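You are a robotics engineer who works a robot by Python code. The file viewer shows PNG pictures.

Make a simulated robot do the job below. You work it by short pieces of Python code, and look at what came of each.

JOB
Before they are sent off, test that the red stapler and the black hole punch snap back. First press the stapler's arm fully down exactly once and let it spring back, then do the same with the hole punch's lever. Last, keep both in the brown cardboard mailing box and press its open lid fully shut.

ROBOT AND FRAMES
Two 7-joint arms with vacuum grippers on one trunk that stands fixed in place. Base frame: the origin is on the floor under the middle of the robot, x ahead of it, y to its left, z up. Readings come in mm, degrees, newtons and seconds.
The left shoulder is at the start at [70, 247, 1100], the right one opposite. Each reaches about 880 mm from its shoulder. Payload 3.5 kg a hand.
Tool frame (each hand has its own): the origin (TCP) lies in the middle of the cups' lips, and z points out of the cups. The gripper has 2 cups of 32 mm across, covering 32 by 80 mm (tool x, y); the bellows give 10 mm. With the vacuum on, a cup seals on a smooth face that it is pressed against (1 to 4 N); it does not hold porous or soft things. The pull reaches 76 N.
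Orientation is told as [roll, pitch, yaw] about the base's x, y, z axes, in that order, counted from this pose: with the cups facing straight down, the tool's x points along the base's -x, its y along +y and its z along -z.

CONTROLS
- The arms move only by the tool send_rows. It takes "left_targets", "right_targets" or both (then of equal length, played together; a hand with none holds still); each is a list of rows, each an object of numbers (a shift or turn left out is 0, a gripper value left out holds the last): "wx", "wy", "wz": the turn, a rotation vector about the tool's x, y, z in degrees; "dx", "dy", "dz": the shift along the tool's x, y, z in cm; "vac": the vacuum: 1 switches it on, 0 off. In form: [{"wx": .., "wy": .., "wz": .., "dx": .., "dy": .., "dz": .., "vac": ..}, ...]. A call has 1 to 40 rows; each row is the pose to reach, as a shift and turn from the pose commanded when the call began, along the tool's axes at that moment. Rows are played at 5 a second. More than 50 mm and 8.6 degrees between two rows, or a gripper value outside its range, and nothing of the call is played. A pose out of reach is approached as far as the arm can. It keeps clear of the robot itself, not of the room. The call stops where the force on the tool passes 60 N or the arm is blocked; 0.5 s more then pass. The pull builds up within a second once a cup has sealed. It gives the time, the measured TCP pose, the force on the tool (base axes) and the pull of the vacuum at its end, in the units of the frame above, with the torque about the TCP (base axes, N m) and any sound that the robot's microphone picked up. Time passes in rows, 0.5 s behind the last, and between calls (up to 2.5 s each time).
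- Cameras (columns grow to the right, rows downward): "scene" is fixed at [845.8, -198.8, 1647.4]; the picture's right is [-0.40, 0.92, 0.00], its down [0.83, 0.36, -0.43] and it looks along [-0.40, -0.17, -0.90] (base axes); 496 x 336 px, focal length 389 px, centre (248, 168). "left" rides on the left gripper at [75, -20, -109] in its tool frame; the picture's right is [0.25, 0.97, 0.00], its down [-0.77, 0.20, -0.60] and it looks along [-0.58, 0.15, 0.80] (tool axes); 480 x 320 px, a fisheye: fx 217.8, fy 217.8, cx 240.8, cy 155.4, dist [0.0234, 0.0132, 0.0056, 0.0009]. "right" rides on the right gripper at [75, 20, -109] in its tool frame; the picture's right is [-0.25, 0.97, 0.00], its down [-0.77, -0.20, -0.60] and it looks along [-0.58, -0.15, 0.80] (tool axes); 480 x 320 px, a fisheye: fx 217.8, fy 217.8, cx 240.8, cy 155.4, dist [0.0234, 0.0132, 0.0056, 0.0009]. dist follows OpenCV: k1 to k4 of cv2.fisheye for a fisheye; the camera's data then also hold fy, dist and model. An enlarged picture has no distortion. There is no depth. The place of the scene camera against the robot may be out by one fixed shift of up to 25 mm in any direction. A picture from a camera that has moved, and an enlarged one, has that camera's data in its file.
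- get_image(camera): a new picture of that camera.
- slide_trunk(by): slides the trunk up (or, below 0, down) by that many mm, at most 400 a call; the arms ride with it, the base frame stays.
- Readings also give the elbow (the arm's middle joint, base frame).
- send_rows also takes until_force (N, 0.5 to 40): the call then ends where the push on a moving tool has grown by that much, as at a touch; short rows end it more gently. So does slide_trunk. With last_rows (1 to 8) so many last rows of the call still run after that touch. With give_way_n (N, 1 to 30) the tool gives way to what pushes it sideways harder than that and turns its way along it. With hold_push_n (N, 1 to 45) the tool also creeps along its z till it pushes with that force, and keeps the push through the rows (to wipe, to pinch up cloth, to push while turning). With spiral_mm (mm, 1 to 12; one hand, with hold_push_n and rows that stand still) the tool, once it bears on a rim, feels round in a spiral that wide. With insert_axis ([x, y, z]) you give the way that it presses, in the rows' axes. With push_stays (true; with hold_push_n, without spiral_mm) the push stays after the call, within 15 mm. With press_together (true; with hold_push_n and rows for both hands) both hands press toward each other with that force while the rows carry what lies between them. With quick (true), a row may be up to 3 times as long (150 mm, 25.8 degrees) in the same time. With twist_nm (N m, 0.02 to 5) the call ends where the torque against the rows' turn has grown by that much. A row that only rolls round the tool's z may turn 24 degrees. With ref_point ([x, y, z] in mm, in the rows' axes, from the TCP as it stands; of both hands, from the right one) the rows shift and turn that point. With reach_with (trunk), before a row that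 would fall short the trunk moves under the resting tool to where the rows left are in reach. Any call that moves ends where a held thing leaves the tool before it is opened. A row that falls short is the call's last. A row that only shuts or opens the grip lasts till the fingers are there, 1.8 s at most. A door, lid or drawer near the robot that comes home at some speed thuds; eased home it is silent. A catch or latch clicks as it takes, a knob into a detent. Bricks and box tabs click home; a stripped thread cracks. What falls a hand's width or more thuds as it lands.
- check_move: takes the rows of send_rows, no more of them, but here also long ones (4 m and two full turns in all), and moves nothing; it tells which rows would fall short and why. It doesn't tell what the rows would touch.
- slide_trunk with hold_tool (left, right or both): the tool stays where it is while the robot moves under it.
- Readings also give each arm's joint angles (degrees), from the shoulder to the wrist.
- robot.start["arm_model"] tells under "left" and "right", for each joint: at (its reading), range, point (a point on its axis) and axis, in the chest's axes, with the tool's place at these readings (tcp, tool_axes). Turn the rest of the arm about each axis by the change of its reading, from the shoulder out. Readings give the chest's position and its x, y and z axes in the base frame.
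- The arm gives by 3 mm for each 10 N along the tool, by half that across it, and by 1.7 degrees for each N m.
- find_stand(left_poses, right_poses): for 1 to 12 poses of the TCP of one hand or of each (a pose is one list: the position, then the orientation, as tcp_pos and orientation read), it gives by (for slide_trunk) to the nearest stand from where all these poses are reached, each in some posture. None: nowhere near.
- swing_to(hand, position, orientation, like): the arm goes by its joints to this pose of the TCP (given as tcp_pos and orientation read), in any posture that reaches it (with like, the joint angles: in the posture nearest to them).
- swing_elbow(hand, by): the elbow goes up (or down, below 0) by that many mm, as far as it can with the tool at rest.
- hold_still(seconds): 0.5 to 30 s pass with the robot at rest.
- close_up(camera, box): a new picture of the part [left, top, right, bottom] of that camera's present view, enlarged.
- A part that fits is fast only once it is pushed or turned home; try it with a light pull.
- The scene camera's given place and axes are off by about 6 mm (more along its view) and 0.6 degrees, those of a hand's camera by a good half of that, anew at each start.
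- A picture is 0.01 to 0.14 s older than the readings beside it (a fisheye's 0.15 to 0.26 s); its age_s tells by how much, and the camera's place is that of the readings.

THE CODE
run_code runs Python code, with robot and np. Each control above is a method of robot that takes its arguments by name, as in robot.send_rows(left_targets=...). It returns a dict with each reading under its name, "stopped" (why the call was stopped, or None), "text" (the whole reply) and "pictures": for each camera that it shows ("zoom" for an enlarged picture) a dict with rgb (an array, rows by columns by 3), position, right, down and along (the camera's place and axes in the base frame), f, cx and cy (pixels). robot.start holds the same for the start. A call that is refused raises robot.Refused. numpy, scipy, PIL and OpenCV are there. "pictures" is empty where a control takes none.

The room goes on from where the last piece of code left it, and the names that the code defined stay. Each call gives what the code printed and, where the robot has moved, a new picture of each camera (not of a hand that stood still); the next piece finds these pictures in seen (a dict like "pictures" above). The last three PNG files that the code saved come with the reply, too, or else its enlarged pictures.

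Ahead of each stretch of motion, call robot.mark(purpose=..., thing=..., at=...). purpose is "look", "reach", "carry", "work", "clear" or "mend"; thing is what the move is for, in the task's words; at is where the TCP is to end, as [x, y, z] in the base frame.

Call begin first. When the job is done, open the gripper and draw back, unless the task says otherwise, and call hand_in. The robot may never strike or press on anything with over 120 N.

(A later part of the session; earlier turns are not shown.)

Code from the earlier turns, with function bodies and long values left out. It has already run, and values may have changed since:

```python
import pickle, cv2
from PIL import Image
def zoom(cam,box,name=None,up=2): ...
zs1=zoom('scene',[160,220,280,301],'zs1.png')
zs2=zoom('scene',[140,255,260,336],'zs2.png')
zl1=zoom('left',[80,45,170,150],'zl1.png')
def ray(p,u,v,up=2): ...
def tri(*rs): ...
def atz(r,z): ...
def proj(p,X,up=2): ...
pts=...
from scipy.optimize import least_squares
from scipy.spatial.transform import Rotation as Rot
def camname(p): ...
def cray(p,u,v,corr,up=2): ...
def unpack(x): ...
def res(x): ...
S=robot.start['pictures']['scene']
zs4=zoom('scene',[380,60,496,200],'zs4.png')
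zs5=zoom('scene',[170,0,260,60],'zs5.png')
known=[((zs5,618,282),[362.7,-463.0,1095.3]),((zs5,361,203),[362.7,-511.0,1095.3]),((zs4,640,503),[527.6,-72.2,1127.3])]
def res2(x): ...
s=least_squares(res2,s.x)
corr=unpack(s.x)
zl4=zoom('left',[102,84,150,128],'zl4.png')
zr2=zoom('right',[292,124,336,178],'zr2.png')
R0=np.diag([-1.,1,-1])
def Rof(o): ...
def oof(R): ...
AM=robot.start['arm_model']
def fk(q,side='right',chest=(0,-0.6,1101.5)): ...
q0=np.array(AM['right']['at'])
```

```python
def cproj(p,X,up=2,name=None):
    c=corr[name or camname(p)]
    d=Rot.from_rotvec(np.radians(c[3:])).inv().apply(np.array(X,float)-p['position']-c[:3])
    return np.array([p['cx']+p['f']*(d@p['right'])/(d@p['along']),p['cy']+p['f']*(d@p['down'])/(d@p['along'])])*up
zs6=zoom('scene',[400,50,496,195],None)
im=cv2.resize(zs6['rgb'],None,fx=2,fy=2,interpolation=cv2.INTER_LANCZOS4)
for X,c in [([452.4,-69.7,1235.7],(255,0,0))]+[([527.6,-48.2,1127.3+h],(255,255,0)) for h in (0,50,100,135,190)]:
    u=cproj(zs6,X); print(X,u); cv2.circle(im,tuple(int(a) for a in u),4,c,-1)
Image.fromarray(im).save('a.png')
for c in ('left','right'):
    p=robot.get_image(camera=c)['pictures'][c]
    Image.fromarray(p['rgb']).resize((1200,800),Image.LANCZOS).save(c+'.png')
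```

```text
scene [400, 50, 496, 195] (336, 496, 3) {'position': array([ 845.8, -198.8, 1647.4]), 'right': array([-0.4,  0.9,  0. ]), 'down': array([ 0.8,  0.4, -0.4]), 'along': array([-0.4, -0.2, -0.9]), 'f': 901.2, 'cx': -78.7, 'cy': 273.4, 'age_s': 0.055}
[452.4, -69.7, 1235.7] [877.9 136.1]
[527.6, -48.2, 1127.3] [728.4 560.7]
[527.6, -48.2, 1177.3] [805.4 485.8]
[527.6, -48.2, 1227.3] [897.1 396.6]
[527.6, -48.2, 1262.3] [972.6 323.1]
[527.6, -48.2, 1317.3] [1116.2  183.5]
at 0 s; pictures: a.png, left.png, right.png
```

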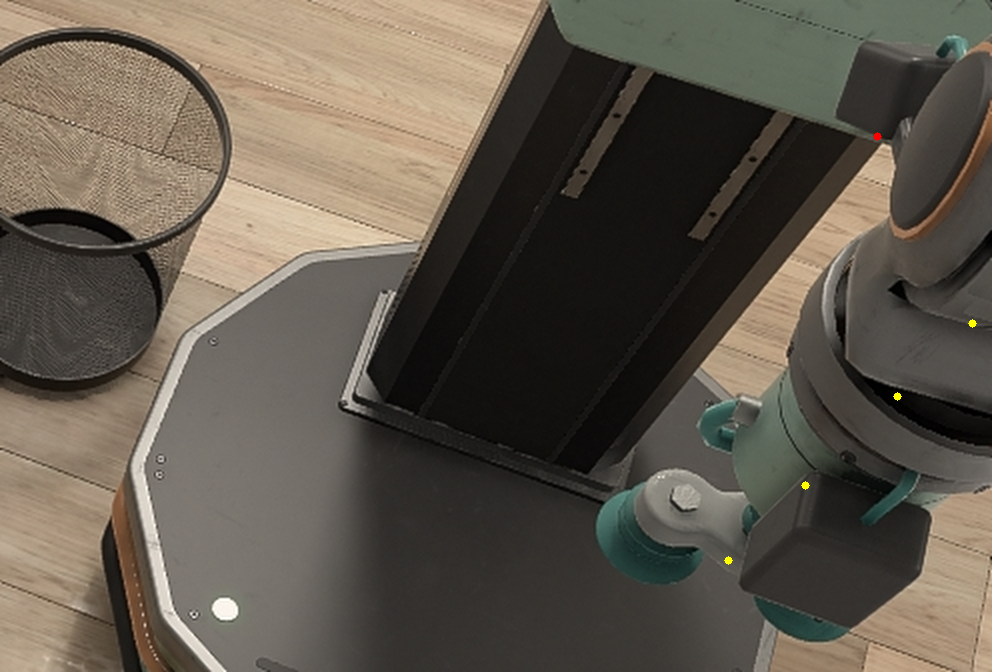

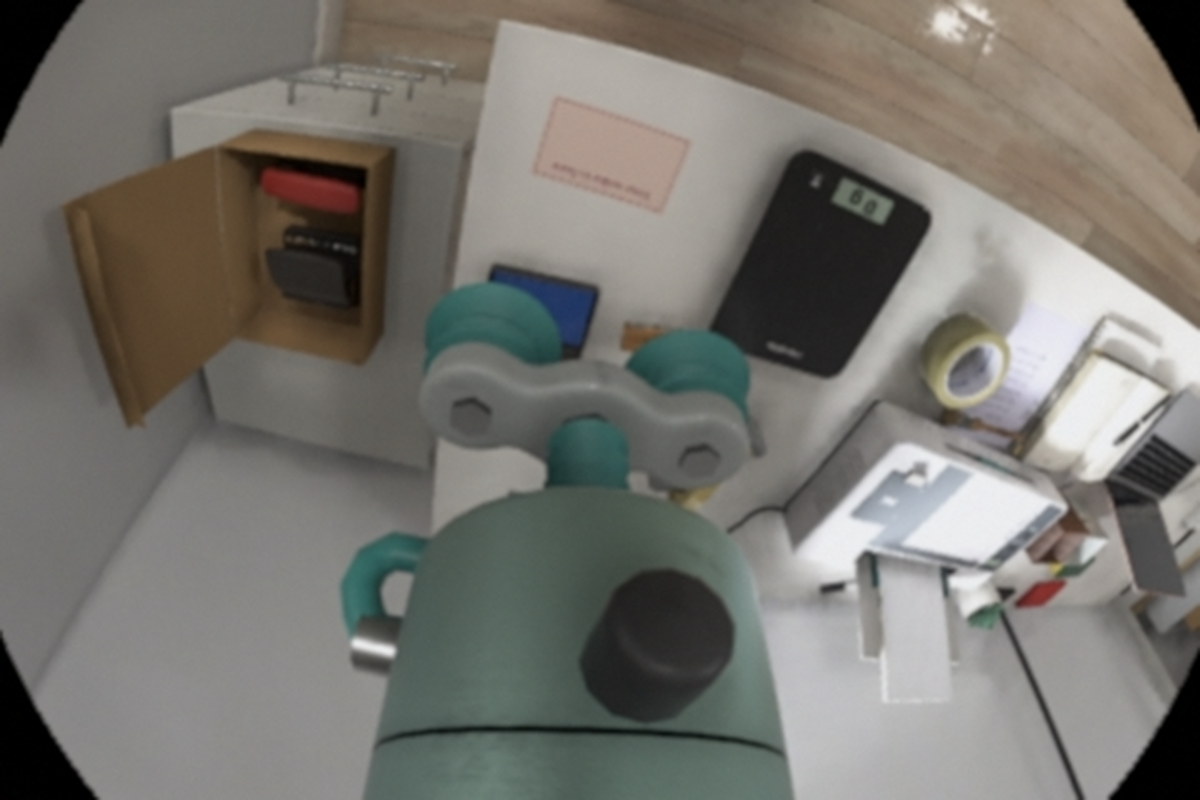

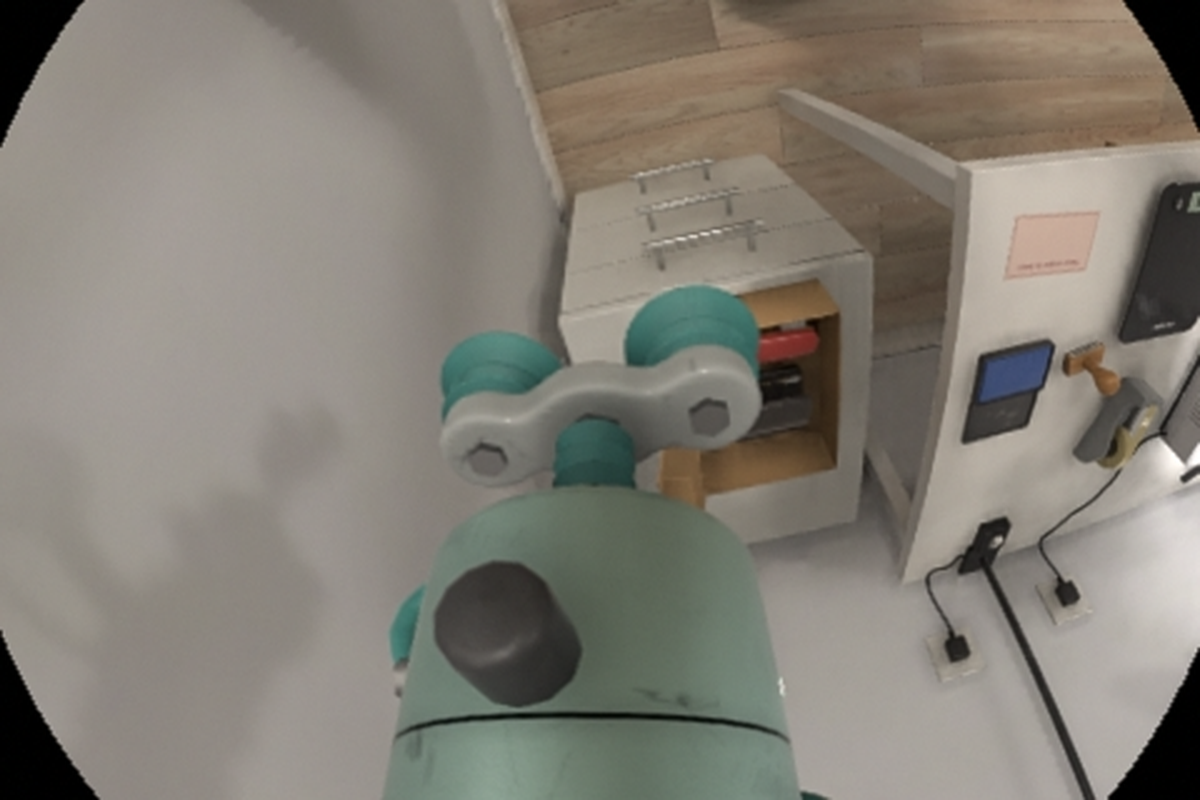

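```python
def fray(p,u,v,up=1,name=None):
    K=np.array([[p['f'],0,p['cx']],[0,p['fy'],p['cy']],[0,0,1]])
    n=cv2.fisheye.undistortPoints(np.array([[[u/up,v/up]]],float),K,np.array(p['dist'],float))[0,0]
    d=p['along']+p['right']*n[0]+p['down']*n[1]; d/=np.linalg.norm(d)
    c=corr[name or camname(p)]
    return p['position']+c[:3], Rot.from_rotvec(np.radians(c[3:])).apply(d)
PL=robot.start['pictures']['left'];PR=robot.start['pictures']['right']
print('desk corner',tri(cray(S,332,203,corr,1),fray(PL,502,21,2.5),fray(PR,970,168,2.5)))
print('skirting foot',atz(fray(PR,562,205,2.5),0),atz(fray(PR,502,0,2.5),0),'top',atz(fray(PR,492,0,2.5),80))
print('stamp top',tri(fray(PR,1108,380,2.5),fray(PL,690,345,2.5)))
def rows_from(p0,R0_,poses):
    rows=[]
    for p,R in poses:
        d=R0_.T@(np.array(p,float)-p0)/10; w=Rot.from_matrix(R0_.T@R).as_rotvec(degrees=True)
        rows.append(dict(dx=float(d[0]),dy=float(d[1]),dz=float(d[2]),wx=float(w[0]),wy=float(w[1]),wz=float(w[2])))
    return rows
def bez(P,t):
    P=[np.array(a,float) for a in P]
    while len(P)>1: P=[(1-t)*a+t*b for a,b in zip(P[:-1],P[1:])]
    return P[0]
def ease(t): return t*t*(3-2*t)
def slerp(Ra,Rb,t): return Ra@Rot.from_rotvec(Rot.from_matrix(Ra.T@Rb).as_rotvec()*t).as_matrix()
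def show(r):
    print('\n'.join(l for l in r['text'].split('\n') if not l.startswith(('left_','chest axes','trunk travel'))))
for x,pt in ((793,-22),(793,-24),(793,-26)):
    print(x,pt,robot.find_stand(right_poses=[[x,-361,675,0,pt,0],[x-8,-361,625,0,pt,0]])['text'])
print(robot.find_stand(right_poses=[[690,-555,865,0,-28,0],[690,-555,915,0,-32,0],[705,-330,675,0,0,0]])['text'])
```

```text
desk corner (array([ 464.7, -151. ,  740.2]), [2.4, 1.5, 2.9])
skirting foot [ 643.  -656.5    0. ] [ 168.5 -645.6    0. ] top [ 170.1 -652.    80. ]
stamp top (array([723.9,  80.2, 791.6]), [17.2, 17.2])
793 -22 by: None
793 -24 by: -200.0
793 -26 by: -300.0
by: -100.0
at 0 s; pictures: scene
```

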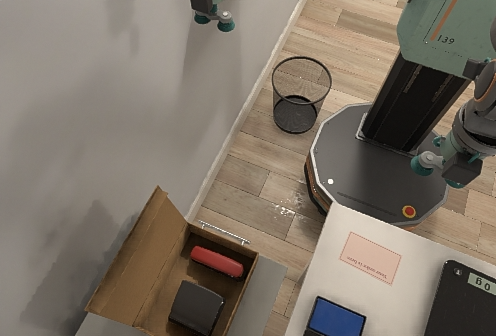

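```python
robot.mark(purpose='reach',thing='red stapler',at=[688,-338,700])
r=robot.slide_trunk(by=-250); print(r['text'])
pc=np.array(r['right_tcp_pos']); Rc=Rof(r['right_orientation'])
Rs=Rof([-6,0,0]); ph=np.array([688,-338,700.])
N=14
path=[(bez([pc,[500,-370,845],[688,-335,830],ph],ease(t)*0.6+0.4*t),slerp(Rc,Rs,ease(t))) for t in np.arange(1,N+1)/N]
print(np.array([p for p,_ in path]), np.linalg.norm(np.diff([pc]+[p for p,_ in path],axis=0),axis=1))
for pt in (-18,-20,-22):
    test=path+[([688,-335,615],Rs),([688,-338,700],Rs),([793,-361,695],Rof([0,pt,0])),([793,-361,670],Rof([0,pt,0])),([785,-361,615],Rof([0,pt,0]))]
    print(pt,robot.check_move(right_targets=rows_from(pc,Rc,test))['text'])
```

```text
clock: 3.6
left_tcp_pos: [526.8, -48.9, 877.7]
left_orientation: [-0.1, 0.0, 0.1]
left_ft_force: [-0.3, -0.4, 0.0]
left_ft_torque: [0.0, 0.01, -0.02]
left_pull: 0.1
left_joint angles: [145.6, -14.5, 46.1, 68.5, 51.6, -70.3, -4.0]
left_elbow: [278.7, 136.6, 1121.7]
right_tcp_pos: [362.8, -485.9, 846.3]
right_orientation: [-0.1, 0.0, 0.0]
right_ft_force: [0.6, 0.2, 0.1]
right_ft_torque: [0.02, 0.04, -0.01]
right_pull: 0.0
right_joint angles: [161.8, -4.1, -56.3, 114.9, -30.6, -54.1, -28.9]
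right_elbow: [194.4, -247.9, 1183.8]
trunk travel left (down, up): [-346.0, 494.0]
chest position: [0.2, -1.0, 850.1]
chest axes: [[1.0, 0.0, -0.0003], [0.0, 1.0, 0.0002], [0.0003, -0.0002, 1.0]]
[[ 378.4 -473.3  846.1]
 [ 401.1 -456.4  845.5]
 [ 430.1 -437.2  844.3]
 [ 464.1 -417.5  841.9]
 [ 501.3 -398.5  837.7]
 [ 539.7 -381.6  831. ]
 [ 576.9 -367.4  821.4]
 [ 610.5 -356.2  808.5]
 [ 638.7 -348.   792.3]
 [ 660.3 -342.6  773.5]
 [ 675.1 -339.5  753. ]
 [ 683.6 -338.1  732.5]
 [ 687.2 -337.8  714.1]
 [ 688.  -338.   700. ]] [20.  28.3 34.8 39.4 42.  42.5 40.9 37.7 33.5 29.2 25.4 22.2 18.8 14.1]
-18 every row is in reach
-20 every row is in reach
-22 every row is in reach
at 4 s; pictures: scene, right, left
```

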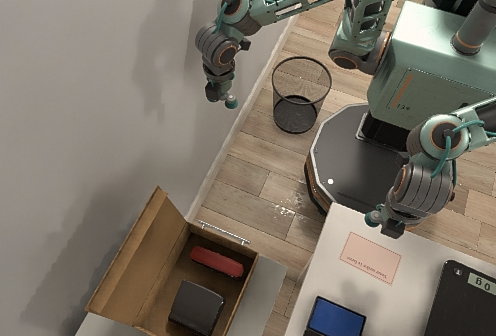

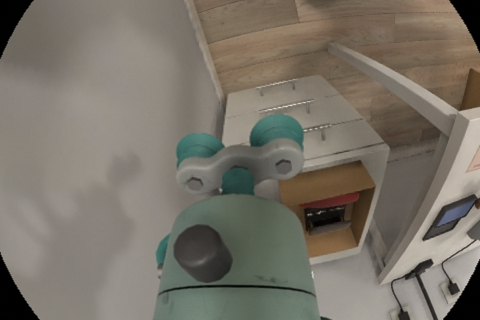

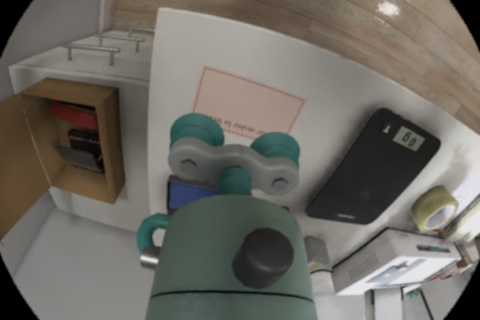

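```python
zl5=zoom('left',[15,70,130,210],'zl5.png')
zr3=zoom('right',[280,140,395,265],'zr3.png')
zl6=zoom('left',[185,55,315,150],'zl6.png',up=1)
```

```text
left [15, 70, 130, 210] (480, 480, 3) {'position': array([452. , -68.9, 987.3]), 'right': array([-0.3,  1. , -0. ]), 'down': array([0.8, 0.2, 0.6]), 'along': array([ 0.6,  0.2, -0.8]), 'f': 439.2, 'cx': 723.1, 'cy': 292.7, 'age_s': 0.161}
right [280, 140, 395, 265] (480, 480, 3) {'position': array([ 288.4, -466.2,  955. ]), 'right': array([0.3, 1. , 0. ]), 'down': array([ 0.8, -0.2,  0.6]), 'along': array([ 0.6, -0.2, -0.8]), 'f': 648.9, 'cx': -118.3, 'cy': 54.6, 'age_s': 0.201}
left [185, 55, 315, 150] (480, 480, 3) {'position': array([452. , -68.9, 987.3]), 'right': array([-0.3,  1. , -0. ]), 'down': array([0.8, 0.2, 0.6]), 'along': array([ 0.6,  0.2, -0.8]), 'f': 728.0, 'cx': 203.7, 'cy': 435.6, 'age_s': 0.161}
at 4 s; pictures: zl5.png, zr3.png, zl6.png
```

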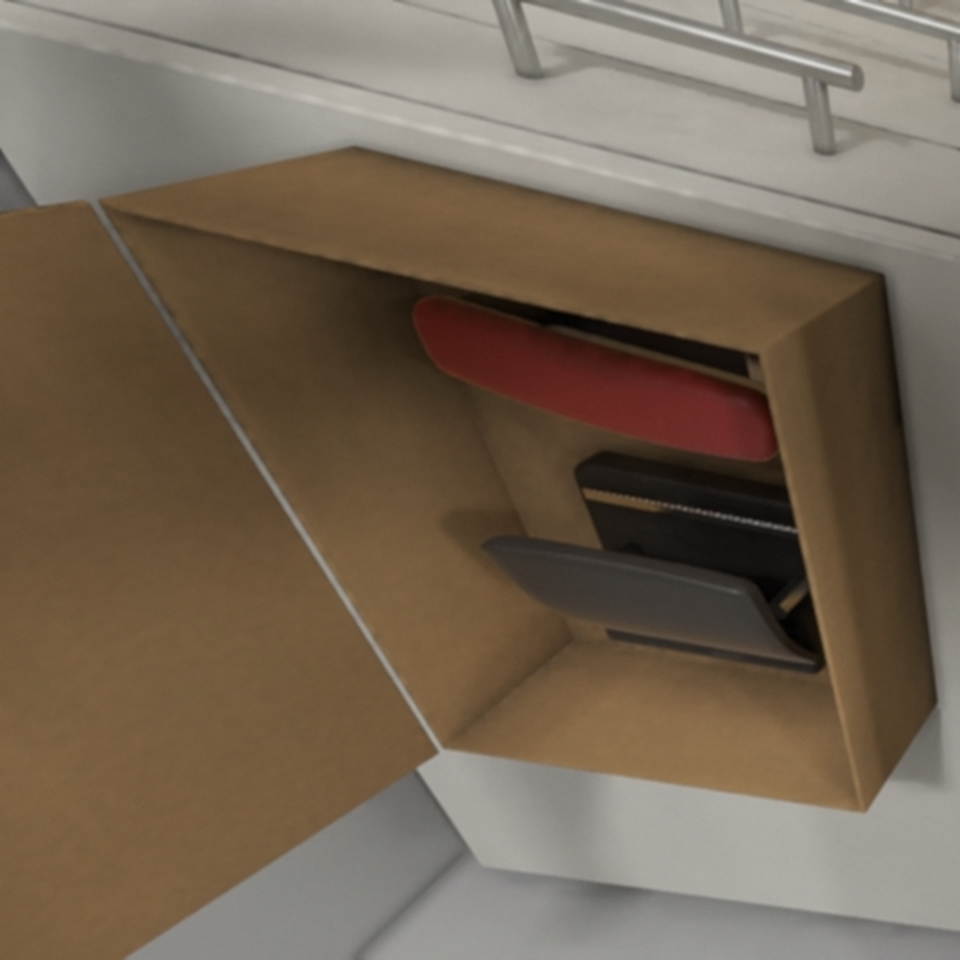

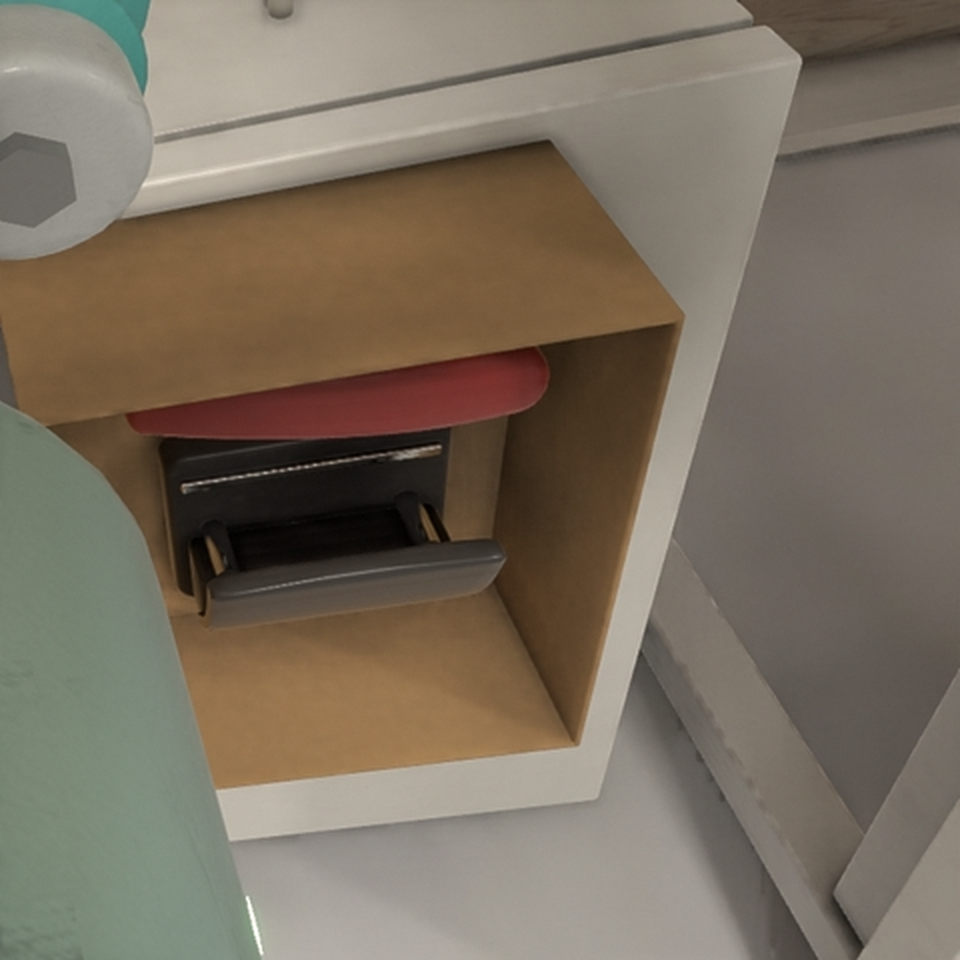

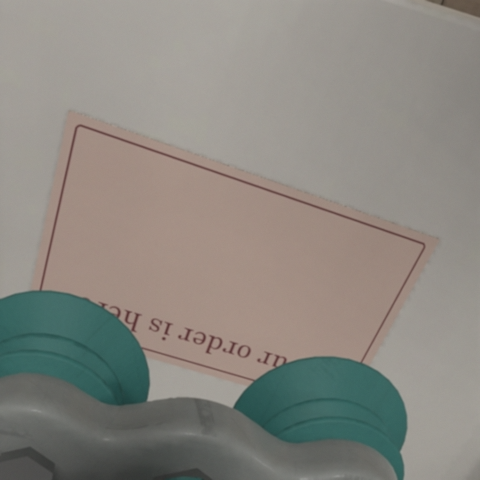

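```python
pts['rim near-left (x-,y+)']+=[(zl5,768,352),(zr3,684,319)]
pts['bottom near-left']+=[(zl5,883,274),(zr3,551,141)]
pts['rim far-left']+=[(zl5,864,812),(zr3,579,745)]
pts['rim near hinge']+=[(zl5,98,200)]
pts['rim far hinge']+=[(zl5,443,749)]
pts['lever corner left']+=[(zl5,746,591),(zr3,504,556)]
pts['lever corner right']+=[(zl5,484,545),(zr3,209,593)]
pts['guide end']+=[(zr3,440,450)]
pts['bottom near hinge']=[(zl1,275,115),(zl5,353,147)]
s=least_squares(res2,s.x); corr=unpack(s.x)
print({k:np.round(v,2).tolist() for k,v in corr.items()})
for k,v in pts.items():
    print(k,*tri(*[cray(*a,corr) for a in v]))
for u,v,z in ((300,217,636),(255,312,636),(676,372,650),(640,470,648),(520,290,648),(460,402,645),(710,425,612),(670,513,610)):
    print(u,v,atz(cray(zs1,u,v,corr),z))
```

```text
{'scene': [8.13, -5.0, -16.23, -0.36, 0.23, 0.0], 'left': [2.05, -0.31, -0.42, -0.05, -0.16, 0.08], 'right': [1.1, -0.94, 0.71, -0.09, -0.35, 0.02]}
rim near-left (x-,y+) [ 636.2 -273.2  687.2] [0.3, 0.6, 0.2, 0.6, 0.2]
bottom near-left [ 635.1 -273.4  604.7] [0.5, 0.4, 0.1, 0.5]
rim far-left [ 902.4 -273.4  687.7] [0.4, 0.2, 0.5, 0.2]
rim near hinge [ 635.3 -470.7  687.9] [0.1, 0.2, 0.2]
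rim far hinge [ 901.8 -469.8  688.8] [0.4, 0.8, 0.5, 0.2]
lid tip near [ 635.  -506.3  889.6] [0.3, 0.3]
lid tip far [ 903.1 -507.4  888.9] [0.0, 0.0]
flap near [ 640.9 -478.9  885.3] [0.6, 0.3, 0.6]
flap far [ 896.1 -478.8  885.7] [0.2, 0.2]
cab corner near-left [ 624.7 -196.9  609.7] [0.9, 0.9]
lever corner left [ 765.3 -309.8  676.7] [1.0, 2.1, 1.6, 1.2, 1.9]
lever corner right [ 767.4 -415.8  676.2] [0.6, 0.3, 0.8, 0.2]
guide end [ 772.3 -311.8  626.2] [0.6, 0.4, 0.5, 0.3]
stapler nose [ 689.5 -294.8  659.8] [1.2, 0.7, 1.2]
stapler tail [ 690.2 -434.9  643.7] [1.1, 1.1]
inner bottom far hinge [ 901.3 -469.2  607.1] [0.7, 0.7]
bottom near hinge [ 636.6 -473.9  602.2] [0.2, 0.2]
300 217 [ 672.6 -432.4  636. ]
255 312 [ 704.8 -431.9  636. ]
676 372 [ 672.8 -303.3  650. ]
640 470 [ 703.3 -301.7  648. ]
520 290 [ 668.5 -357.5  648. ]
460 402 [ 706.  -360.3  645. ]
710 425 [ 676.6 -290.8  612. ]
670 513 [ 705.7 -291.7  610. ]
at 4 s; pictures: none, as the robot has not moved
```

```python
robot.mark(purpose='reach',thing='red stapler',at=[688,-338,700])
r=robot.send_rows(right_targets=rows_from(pc,Rc,path)); show(r)
pc=ph.copy(); Rc=Rs.copy()
```

```text
clock: 7.0
right_tcp_pos: [687.7, -338.4, 698.7]
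right_orientation: [-5.7, -0.3, 0.0]
right_ft_force: [0.0, 0.8, -0.8]
right_ft_torque: [0.0, -0.02, -0.02]
right_pull: 0.1
right_joint angles: [122.0, 0.0, -19.1, 61.1, -21.1, -59.4, 8.3]
right_elbow: [390.5, -254.4, 1014.6]
right joints allow a turn about the tool's z of: [240.0, -230.0]
chest position: [0.1, -1.0, 850.1]
at 7 s; pictures: scene, right
```

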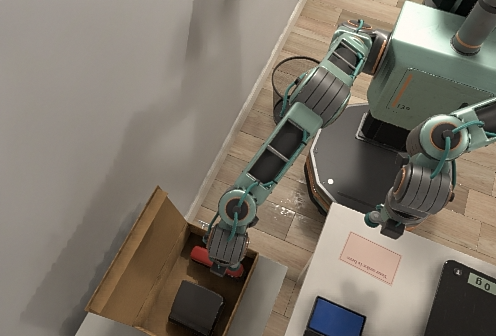

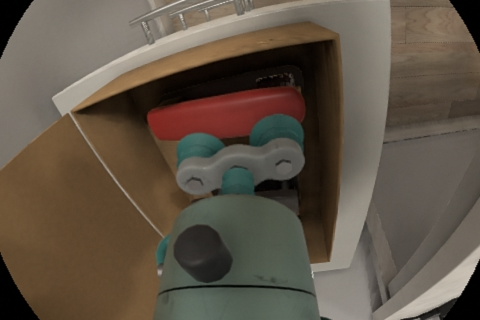

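```python
zr4=zoom('right',[140,20,350,170],'zr4.png')
zl7=zoom('left',[40,70,120,170],'zl7.png')
zs7=zoom('scene',[180,230,270,290],'zs7.png')
for X in ([636.2,-273.2,687.2],[635.1,-273.4,604.7],[689.5,-294.8,659.8],[690,-435,643.7],[688,-314,662]):
    print(X,cproj(zr4,X))
```

```text
right [140, 20, 350, 170] (480, 480, 3) {'position': array([ 613.3, -305.7,  804.7]), 'right': array([ 0.3,  1. , -0.1]), 'down': array([ 0.8, -0.1,  0.6]), 'along': array([ 0.6, -0.2, -0.8]), 'f': 402.7, 'cx': 228.6, 'cy': 380.9, 'age_s': 0.205}
left [40, 70, 120, 170] (480, 480, 3) {'position': array([452.2, -69. , 987.1]), 'right': array([-0.3,  1. , -0. ]), 'down': array([0.8, 0.2, 0.6]), 'along': array([ 0.6,  0.2, -0.8]), 'f': 672.2, 'cx': 892.4, 'cy': 399.1, 'age_s': 0.165}
scene [180, 230, 270, 290] (336, 496, 3) {'position': array([ 845.8, -198.8, 1647.4]), 'right': array([-0.4,  0.9,  0. ]), 'down': array([ 0.8,  0.4, -0.4]), 'along': array([-0.4, -0.2, -0.9]), 'f': 2143.4, 'cx': 374.8, 'cy': -339.0, 'age_s': 0.097}
[636.2, -273.2, 687.2] [866.3 241.7]
[635.1, -273.4, 604.7] [741.9 181.3]
[689.5, -294.8, 659.8] [688.3 575.2]
[690, -435, 643.7] [ 97.1 656.3]
[688, -314, 662] [587.  592.3]
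at 7 s; pictures: zr4.png, zl7.png, zs7.png
```

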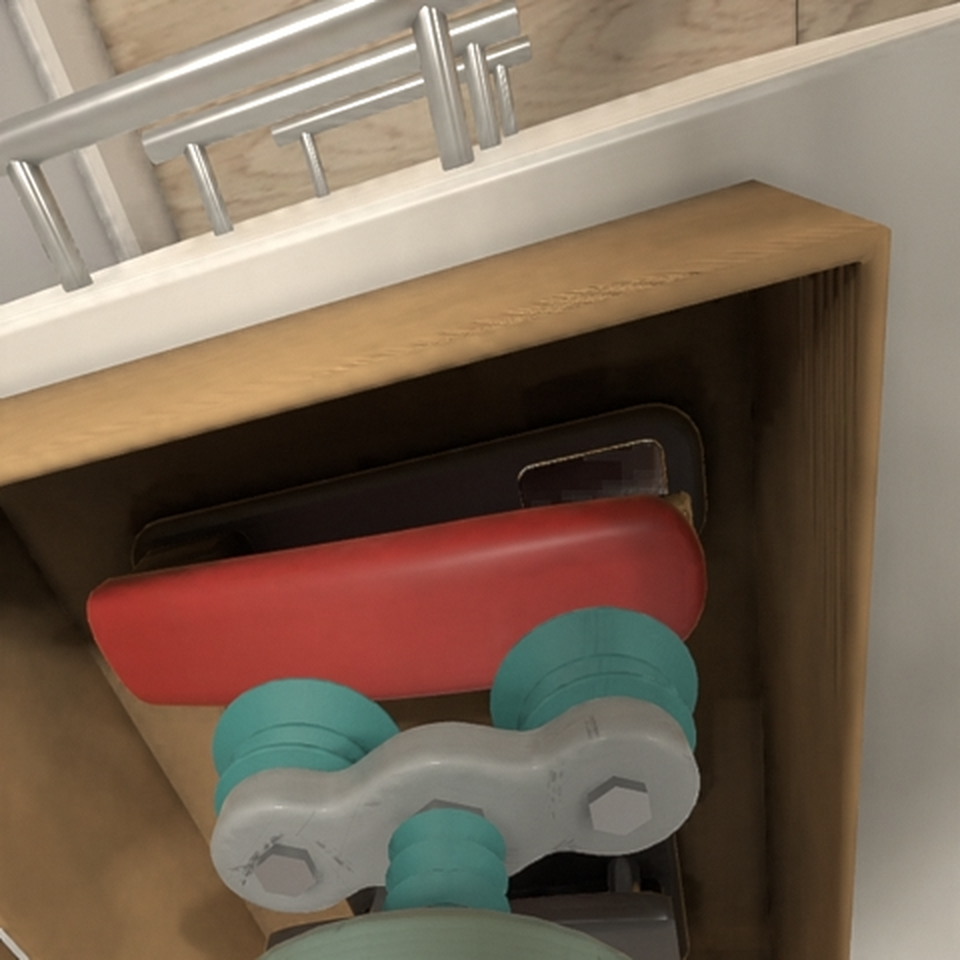

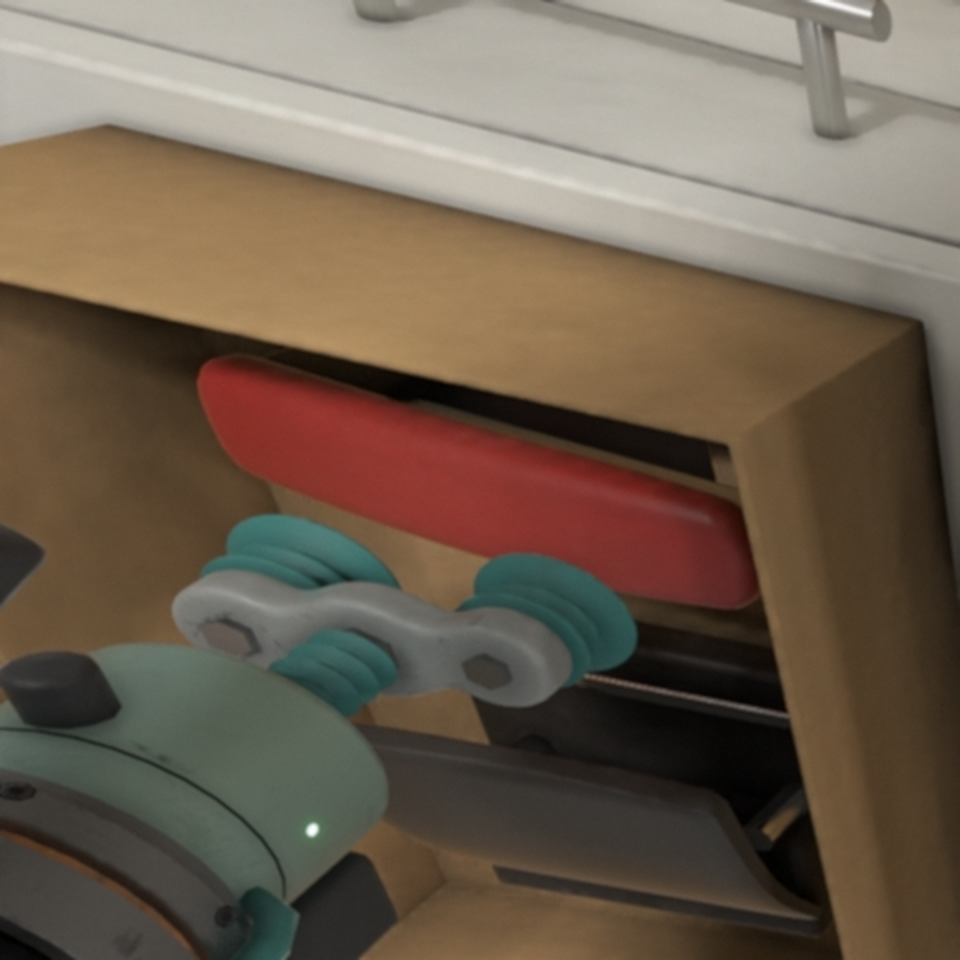

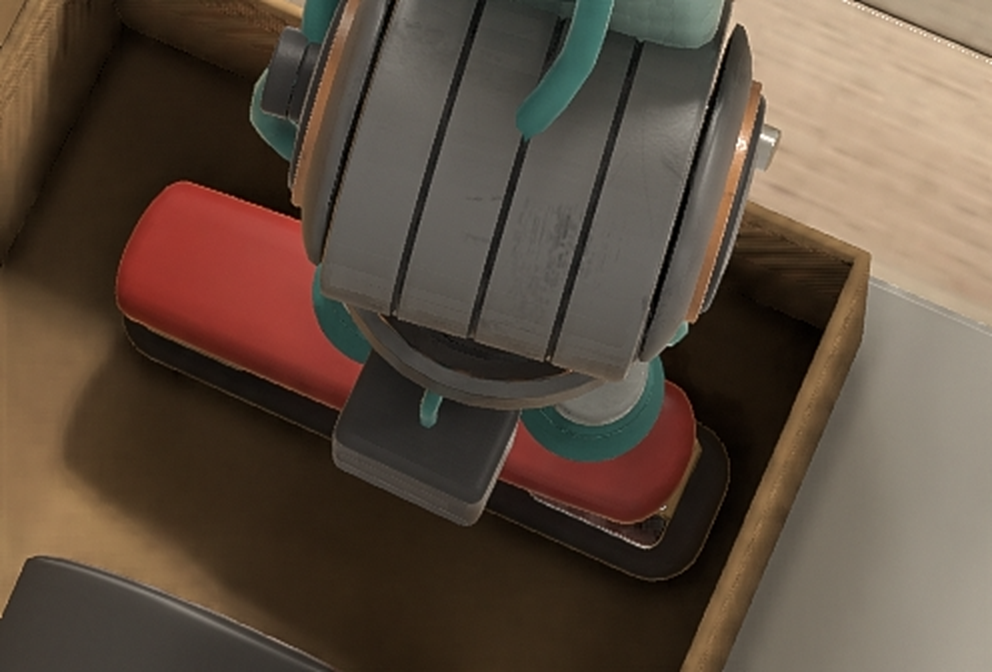

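```python
robot.mark(purpose='work',thing="red stapler's arm",at=[688,-333,632])
zs=list(np.arange(695,669,-5.))+list(np.arange(667,617,-3.))
def stap(z): return [688,np.interp(z,[635,665,700],[-333,-336,-338]),z]
r=robot.send_rows(right_targets=rows_from(pc,Rc,[(stap(z),Rs) for z in zs]),until_force=28); show(r)
zr5=zoom('right',[130,70,350,220],'zr5.png')
zl8=zoom('left',[40,70,120,170],'zl8.png')
zs8=zoom('scene',[180,230,270,290],'zs8.png')
```

```text
clock: 12.1
right_tcp_pos: [689.2, -332.1, 638.9]
right_orientation: [-5.6, -0.4, 0.3]
right_ft_force: [0.1, 0.7, 8.7]
right_ft_torque: [-0.03, -0.01, 0.05]
right_pull: 0.1
right_joint angles: [116.6, -0.7, -18.7, 61.5, -19.5, -53.6, 8.0]
right_elbow: [401.0, -252.9, 984.7]
right joints allow a turn about the tool's z of: [240.0, -230.0]
chest position: [0.1, 0.7, 851.2]
heard: thud
stopped in row 23 (right hand): the force on the tool changed by as much as was asked; the commanded pose now lies on the row's line, as far along as the tool got
right [130, 70, 350, 220] (480, 480, 3) {'position': array([ 614.6, -301. ,  744.2]), 'right': array([ 0.3,  1. , -0.1]), 'down': array([ 0.8, -0.1,  0.6]), 'along': array([ 0.6, -0.2, -0.8]), 'f': 415.2, 'cx': 241.9, 'cy': 264.1, 'age_s': 0.222}
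left [40, 70, 120, 170] (480, 480, 3) {'position': array([451.8, -68.5, 987.8]), 'right': array([-0.3,  1. , -0. ]), 'down': array([0.8, 0.2, 0.6]), 'along': array([ 0.6,  0.2, -0.8]), 'f': 672.2, 'cx': 892.4, 'cy': 399.1, 'age_s': 0.183}
scene [180, 230, 270, 290] (336, 496, 3) {'position': array([ 845.8, -198.8, 1647.4]), 'right': array([-0.4,  0.9,  0. ]), 'down': array([ 0.8,  0.4, -0.4]), 'along': array([-0.4, -0.2, -0.9]), 'f': 2143.4, 'cx': 374.8, 'cy': -339.0, 'age_s': 0.114}
at 12 s; pictures: scene, right, zr5.png, zl8.png, zs8.png
```

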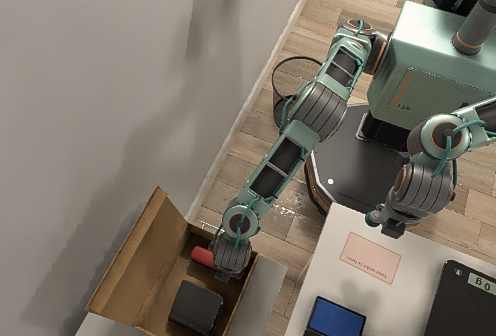

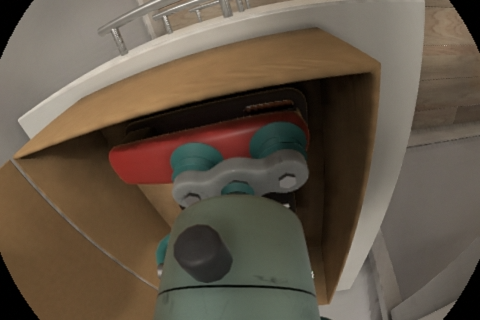

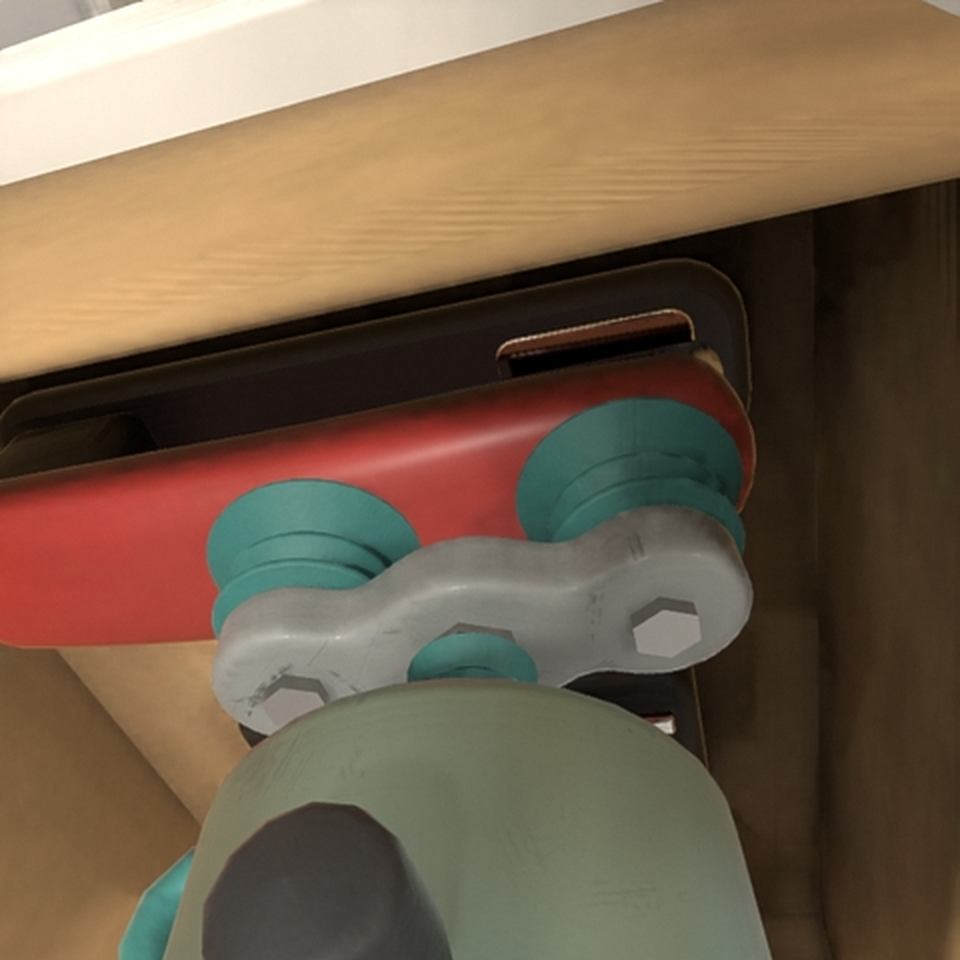

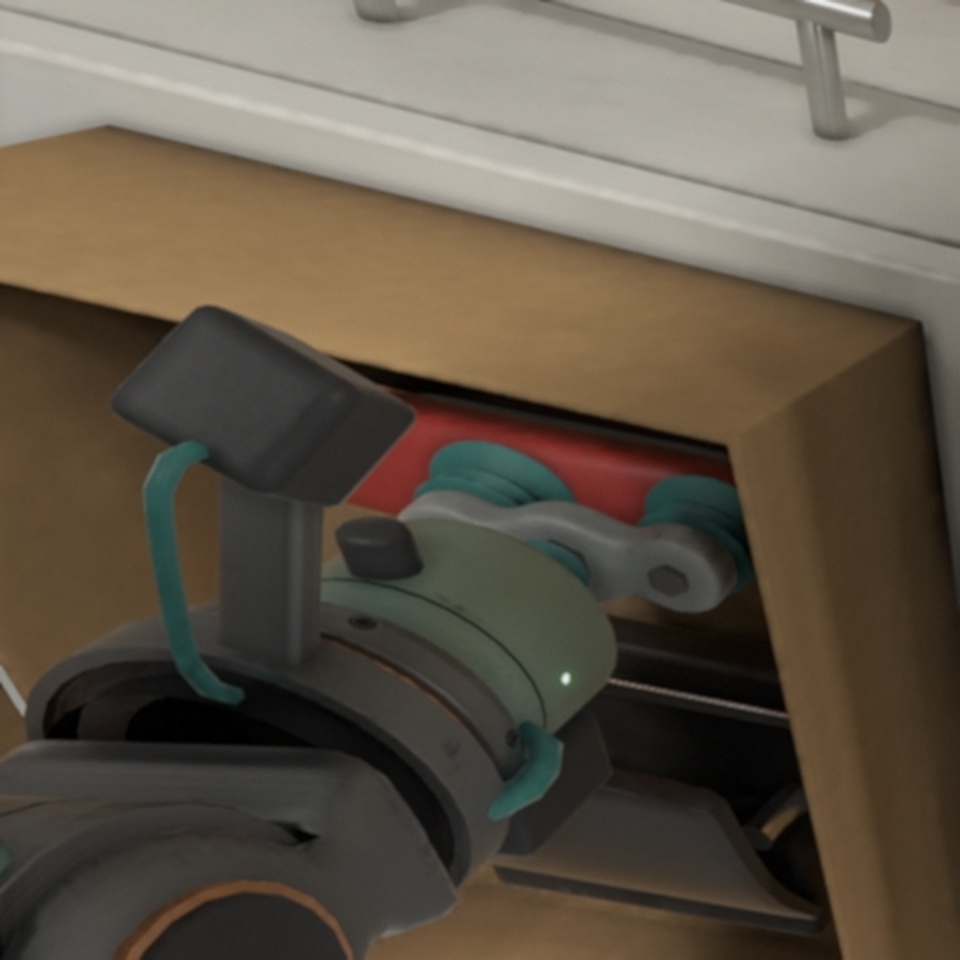

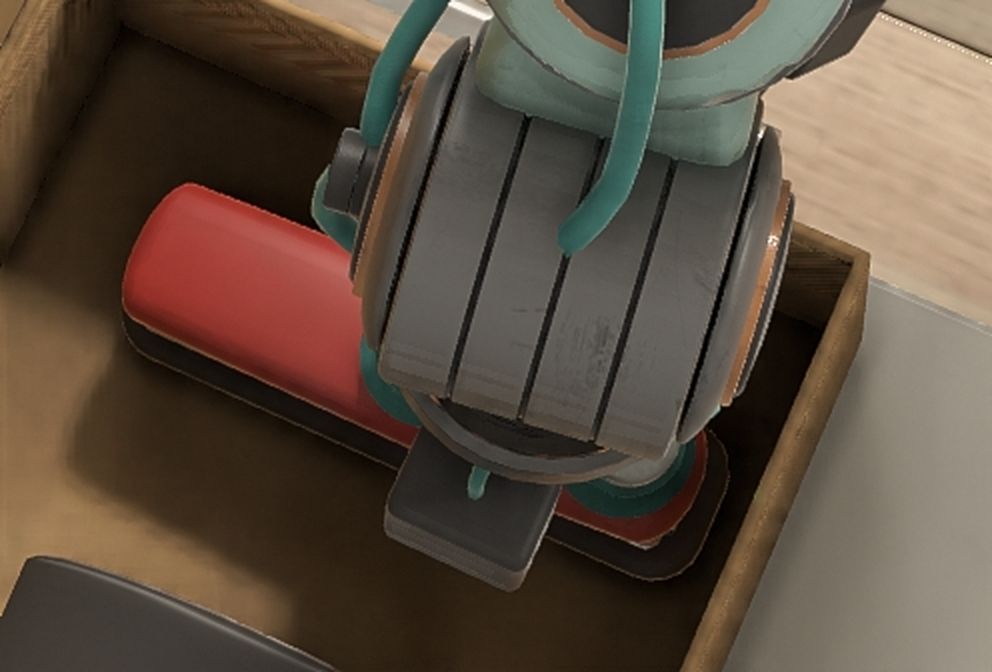

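```python
print('nose before',tri(cray(zr4,705,570,corr),cray(zs7,686,462,corr)))
print('nose now',tri(cray(zr5,755,440,corr),cray(zs8,697,490,corr)))
print('anvil',atz(cray(zr4,660,441,corr),616),atz(cray(zr5,688,313,corr),616),tri(cray(zr4,660,441,corr),cray(zr5,688,313,corr)))
print('anvil far',atz(cray(zs7,655,546,corr),616))
def bright(p,name,g=0.55):
    im=(255*(p['rgb']/255.)**g).astype(np.uint8); Image.fromarray(im).resize((im.shape[1]*2,im.shape[0]*2),Image.LANCZOS).save(name)
zr6=zoom('right',[238,82,318,162]); bright(zr6,'zr6.png')
zr7=zoom('right',[100,100,190,190]); bright(zr7,'zr7.png')
bright(zr4,'zr4b.png')
```

```text
nose before (array([ 688.7, -293.3,  661.3]), [1.5, 1.5])
nose now (array([ 689.7, -290.9,  638.4]), [1.2, 1.2])
anvil [ 677.9 -294.7  616. ] [ 678.1 -296.2  616. ] (array([ 676.9, -295.6,  618.8]), [0.7, 0.7])
anvil far [ 701.7 -297.8  616. ]
right [238, 82, 318, 162] (480, 480, 3) {'position': array([ 614.6, -301. ,  744.2]), 'right': array([ 0.3,  1. , -0.1]), 'down': array([ 0.8, -0.1,  0.6]), 'along': array([ 0.6, -0.2, -0.8]), 'f': 1212.6, 'cx': 15.7, 'cy': 441.5, 'age_s': 0.222}
right [100, 100, 190, 190] (480, 480, 3) {'position': array([ 614.6, -301. ,  744.2]), 'right': array([ 0.3,  1. , -0.1]), 'down': array([ 0.8, -0.1,  0.6]), 'along': array([ 0.6, -0.2, -0.8]), 'f': 918.8, 'cx': 697.8, 'cy': 292.5, 'age_s': 0.222}
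at 12 s; pictures: zr6.png, zr7.png, zr4b.png
```

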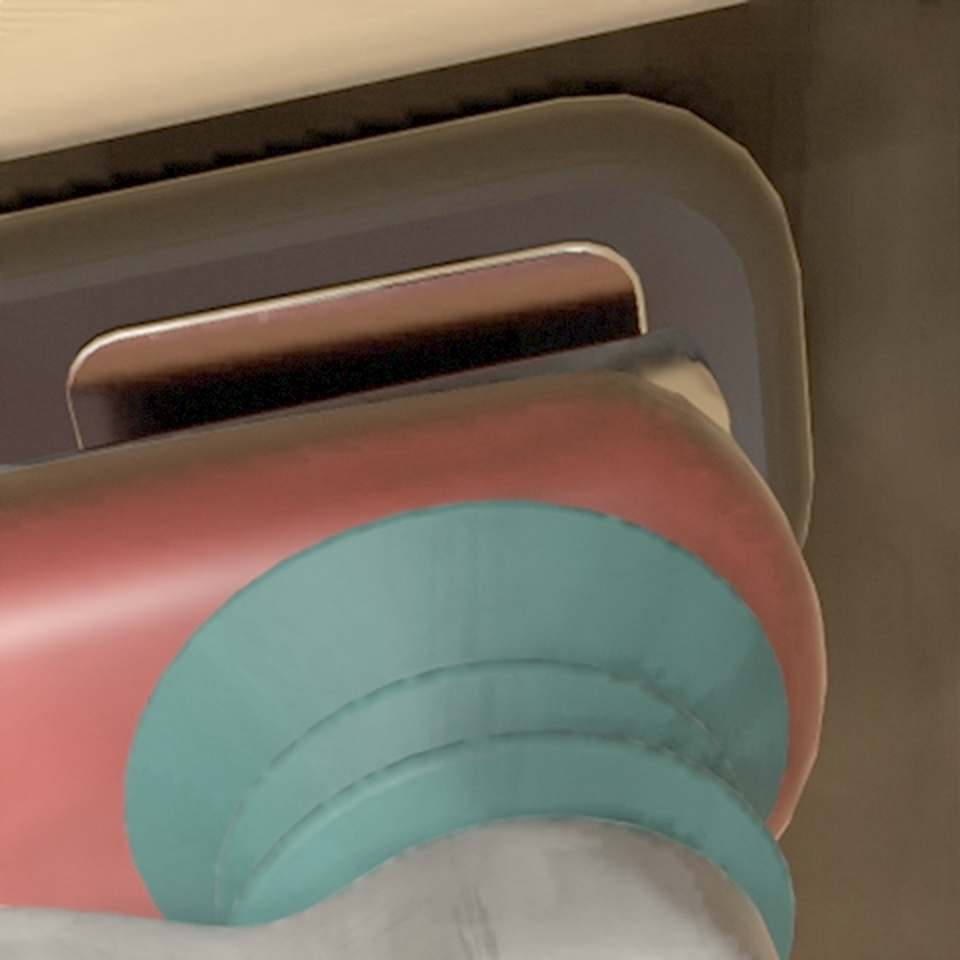

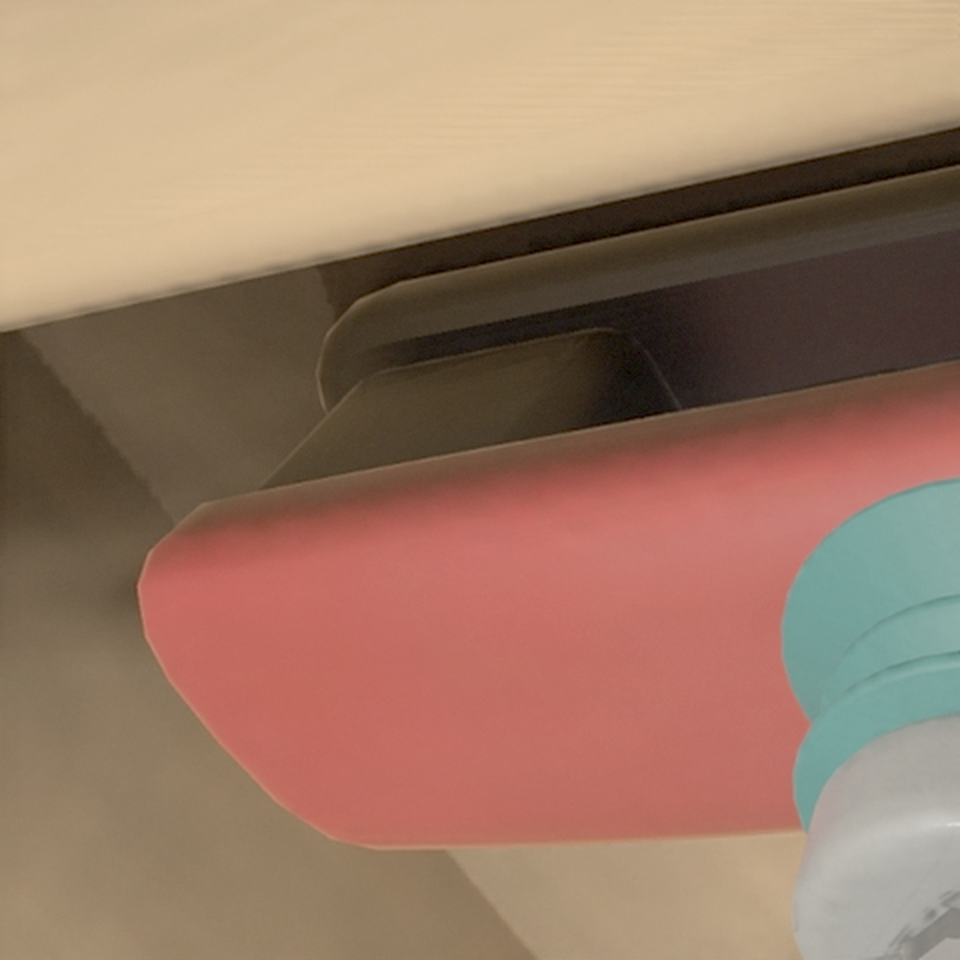

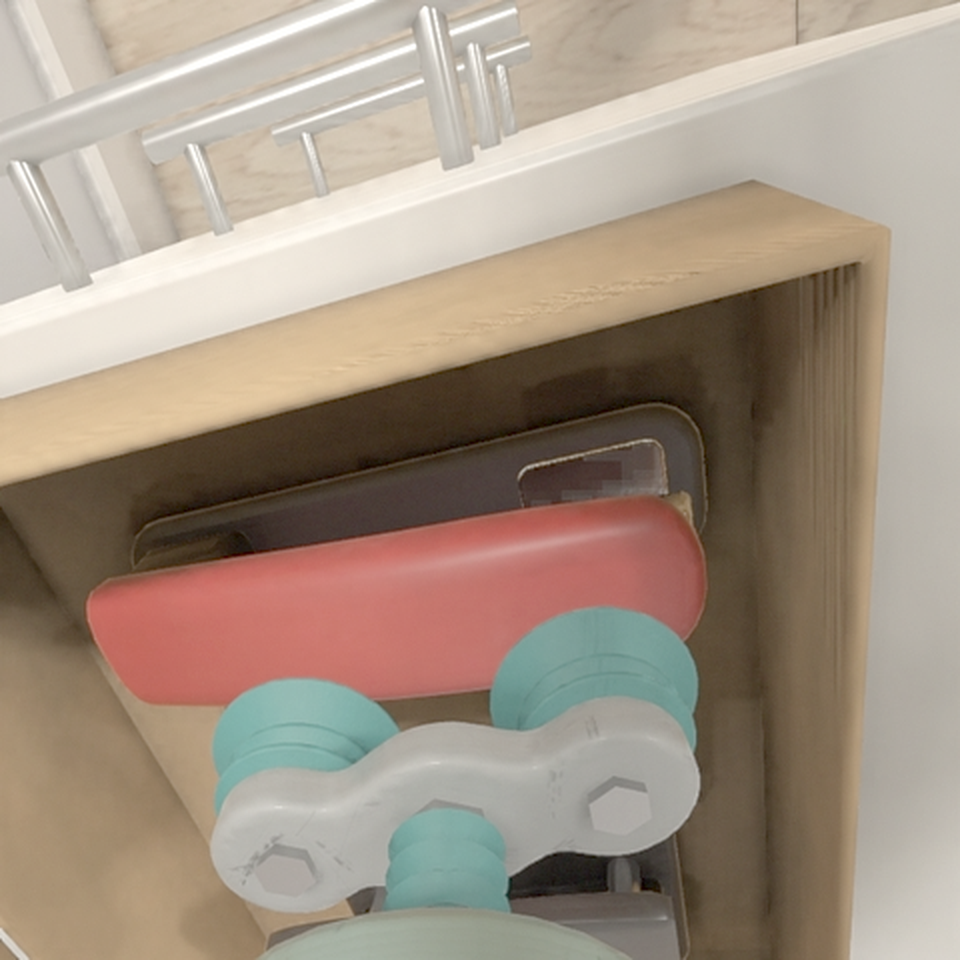

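```python
def rel(R,ds):
    return [dict(zip(('dx','dy','dz'),map(float,R.T@np.array(d,float)/10))) for d in ds]
r=robot.send_rows(right_targets=rel(Rs,[[0,0,-3],[0,0,-6],[0,0,-9],[0,0,-11.5]])); show(r)
zr8=zoom('right',[238,82,318,162]); bright(zr8,'zr8.png')
zs9=zoom('scene',[180,230,270,290],'zs9.png')
```

```text
clock: 13.1
right_tcp_pos: [688.5, -332.6, 637.7]
right_orientation: [-6.1, -0.7, 0.2]
right_ft_force: [-2.1, 0.2, 26.8]
right_ft_torque: [0.04, -0.03, 0.0]
right_pull: 0.0
right_joint angles: [116.3, -0.8, -18.9, 61.5, -19.3, -53.2, 7.9]
right_elbow: [402.6, -253.3, 981.4]
right joints allow a turn about the tool's z of: [240.0, -230.0]
chest position: [-3.0, 0.6, 850.2]
right [238, 82, 318, 162] (480, 480, 3) {'position': array([ 612.4, -300.2,  742.8]), 'right': array([ 0.2,  1. , -0.1]), 'down': array([ 0.8, -0.1,  0.6]), 'along': array([ 0.6, -0.2, -0.8]), 'f': 1212.6, 'cx': 15.7, 'cy': 441.5, 'age_s': 0.201}
scene [180, 230, 270, 290] (336, 496, 3) {'position': array([ 845.8, -198.8, 1647.4]), 'right': array([-0.4,  0.9,  0. ]), 'down': array([ 0.8,  0.4, -0.4]), 'along': array([-0.4, -0.2, -0.9]), 'f': 2143.4, 'cx': 374.8, 'cy': -339.0, 'age_s': 0.06}
at 13 s; pictures: scene, zr8.png, zs9.png
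```

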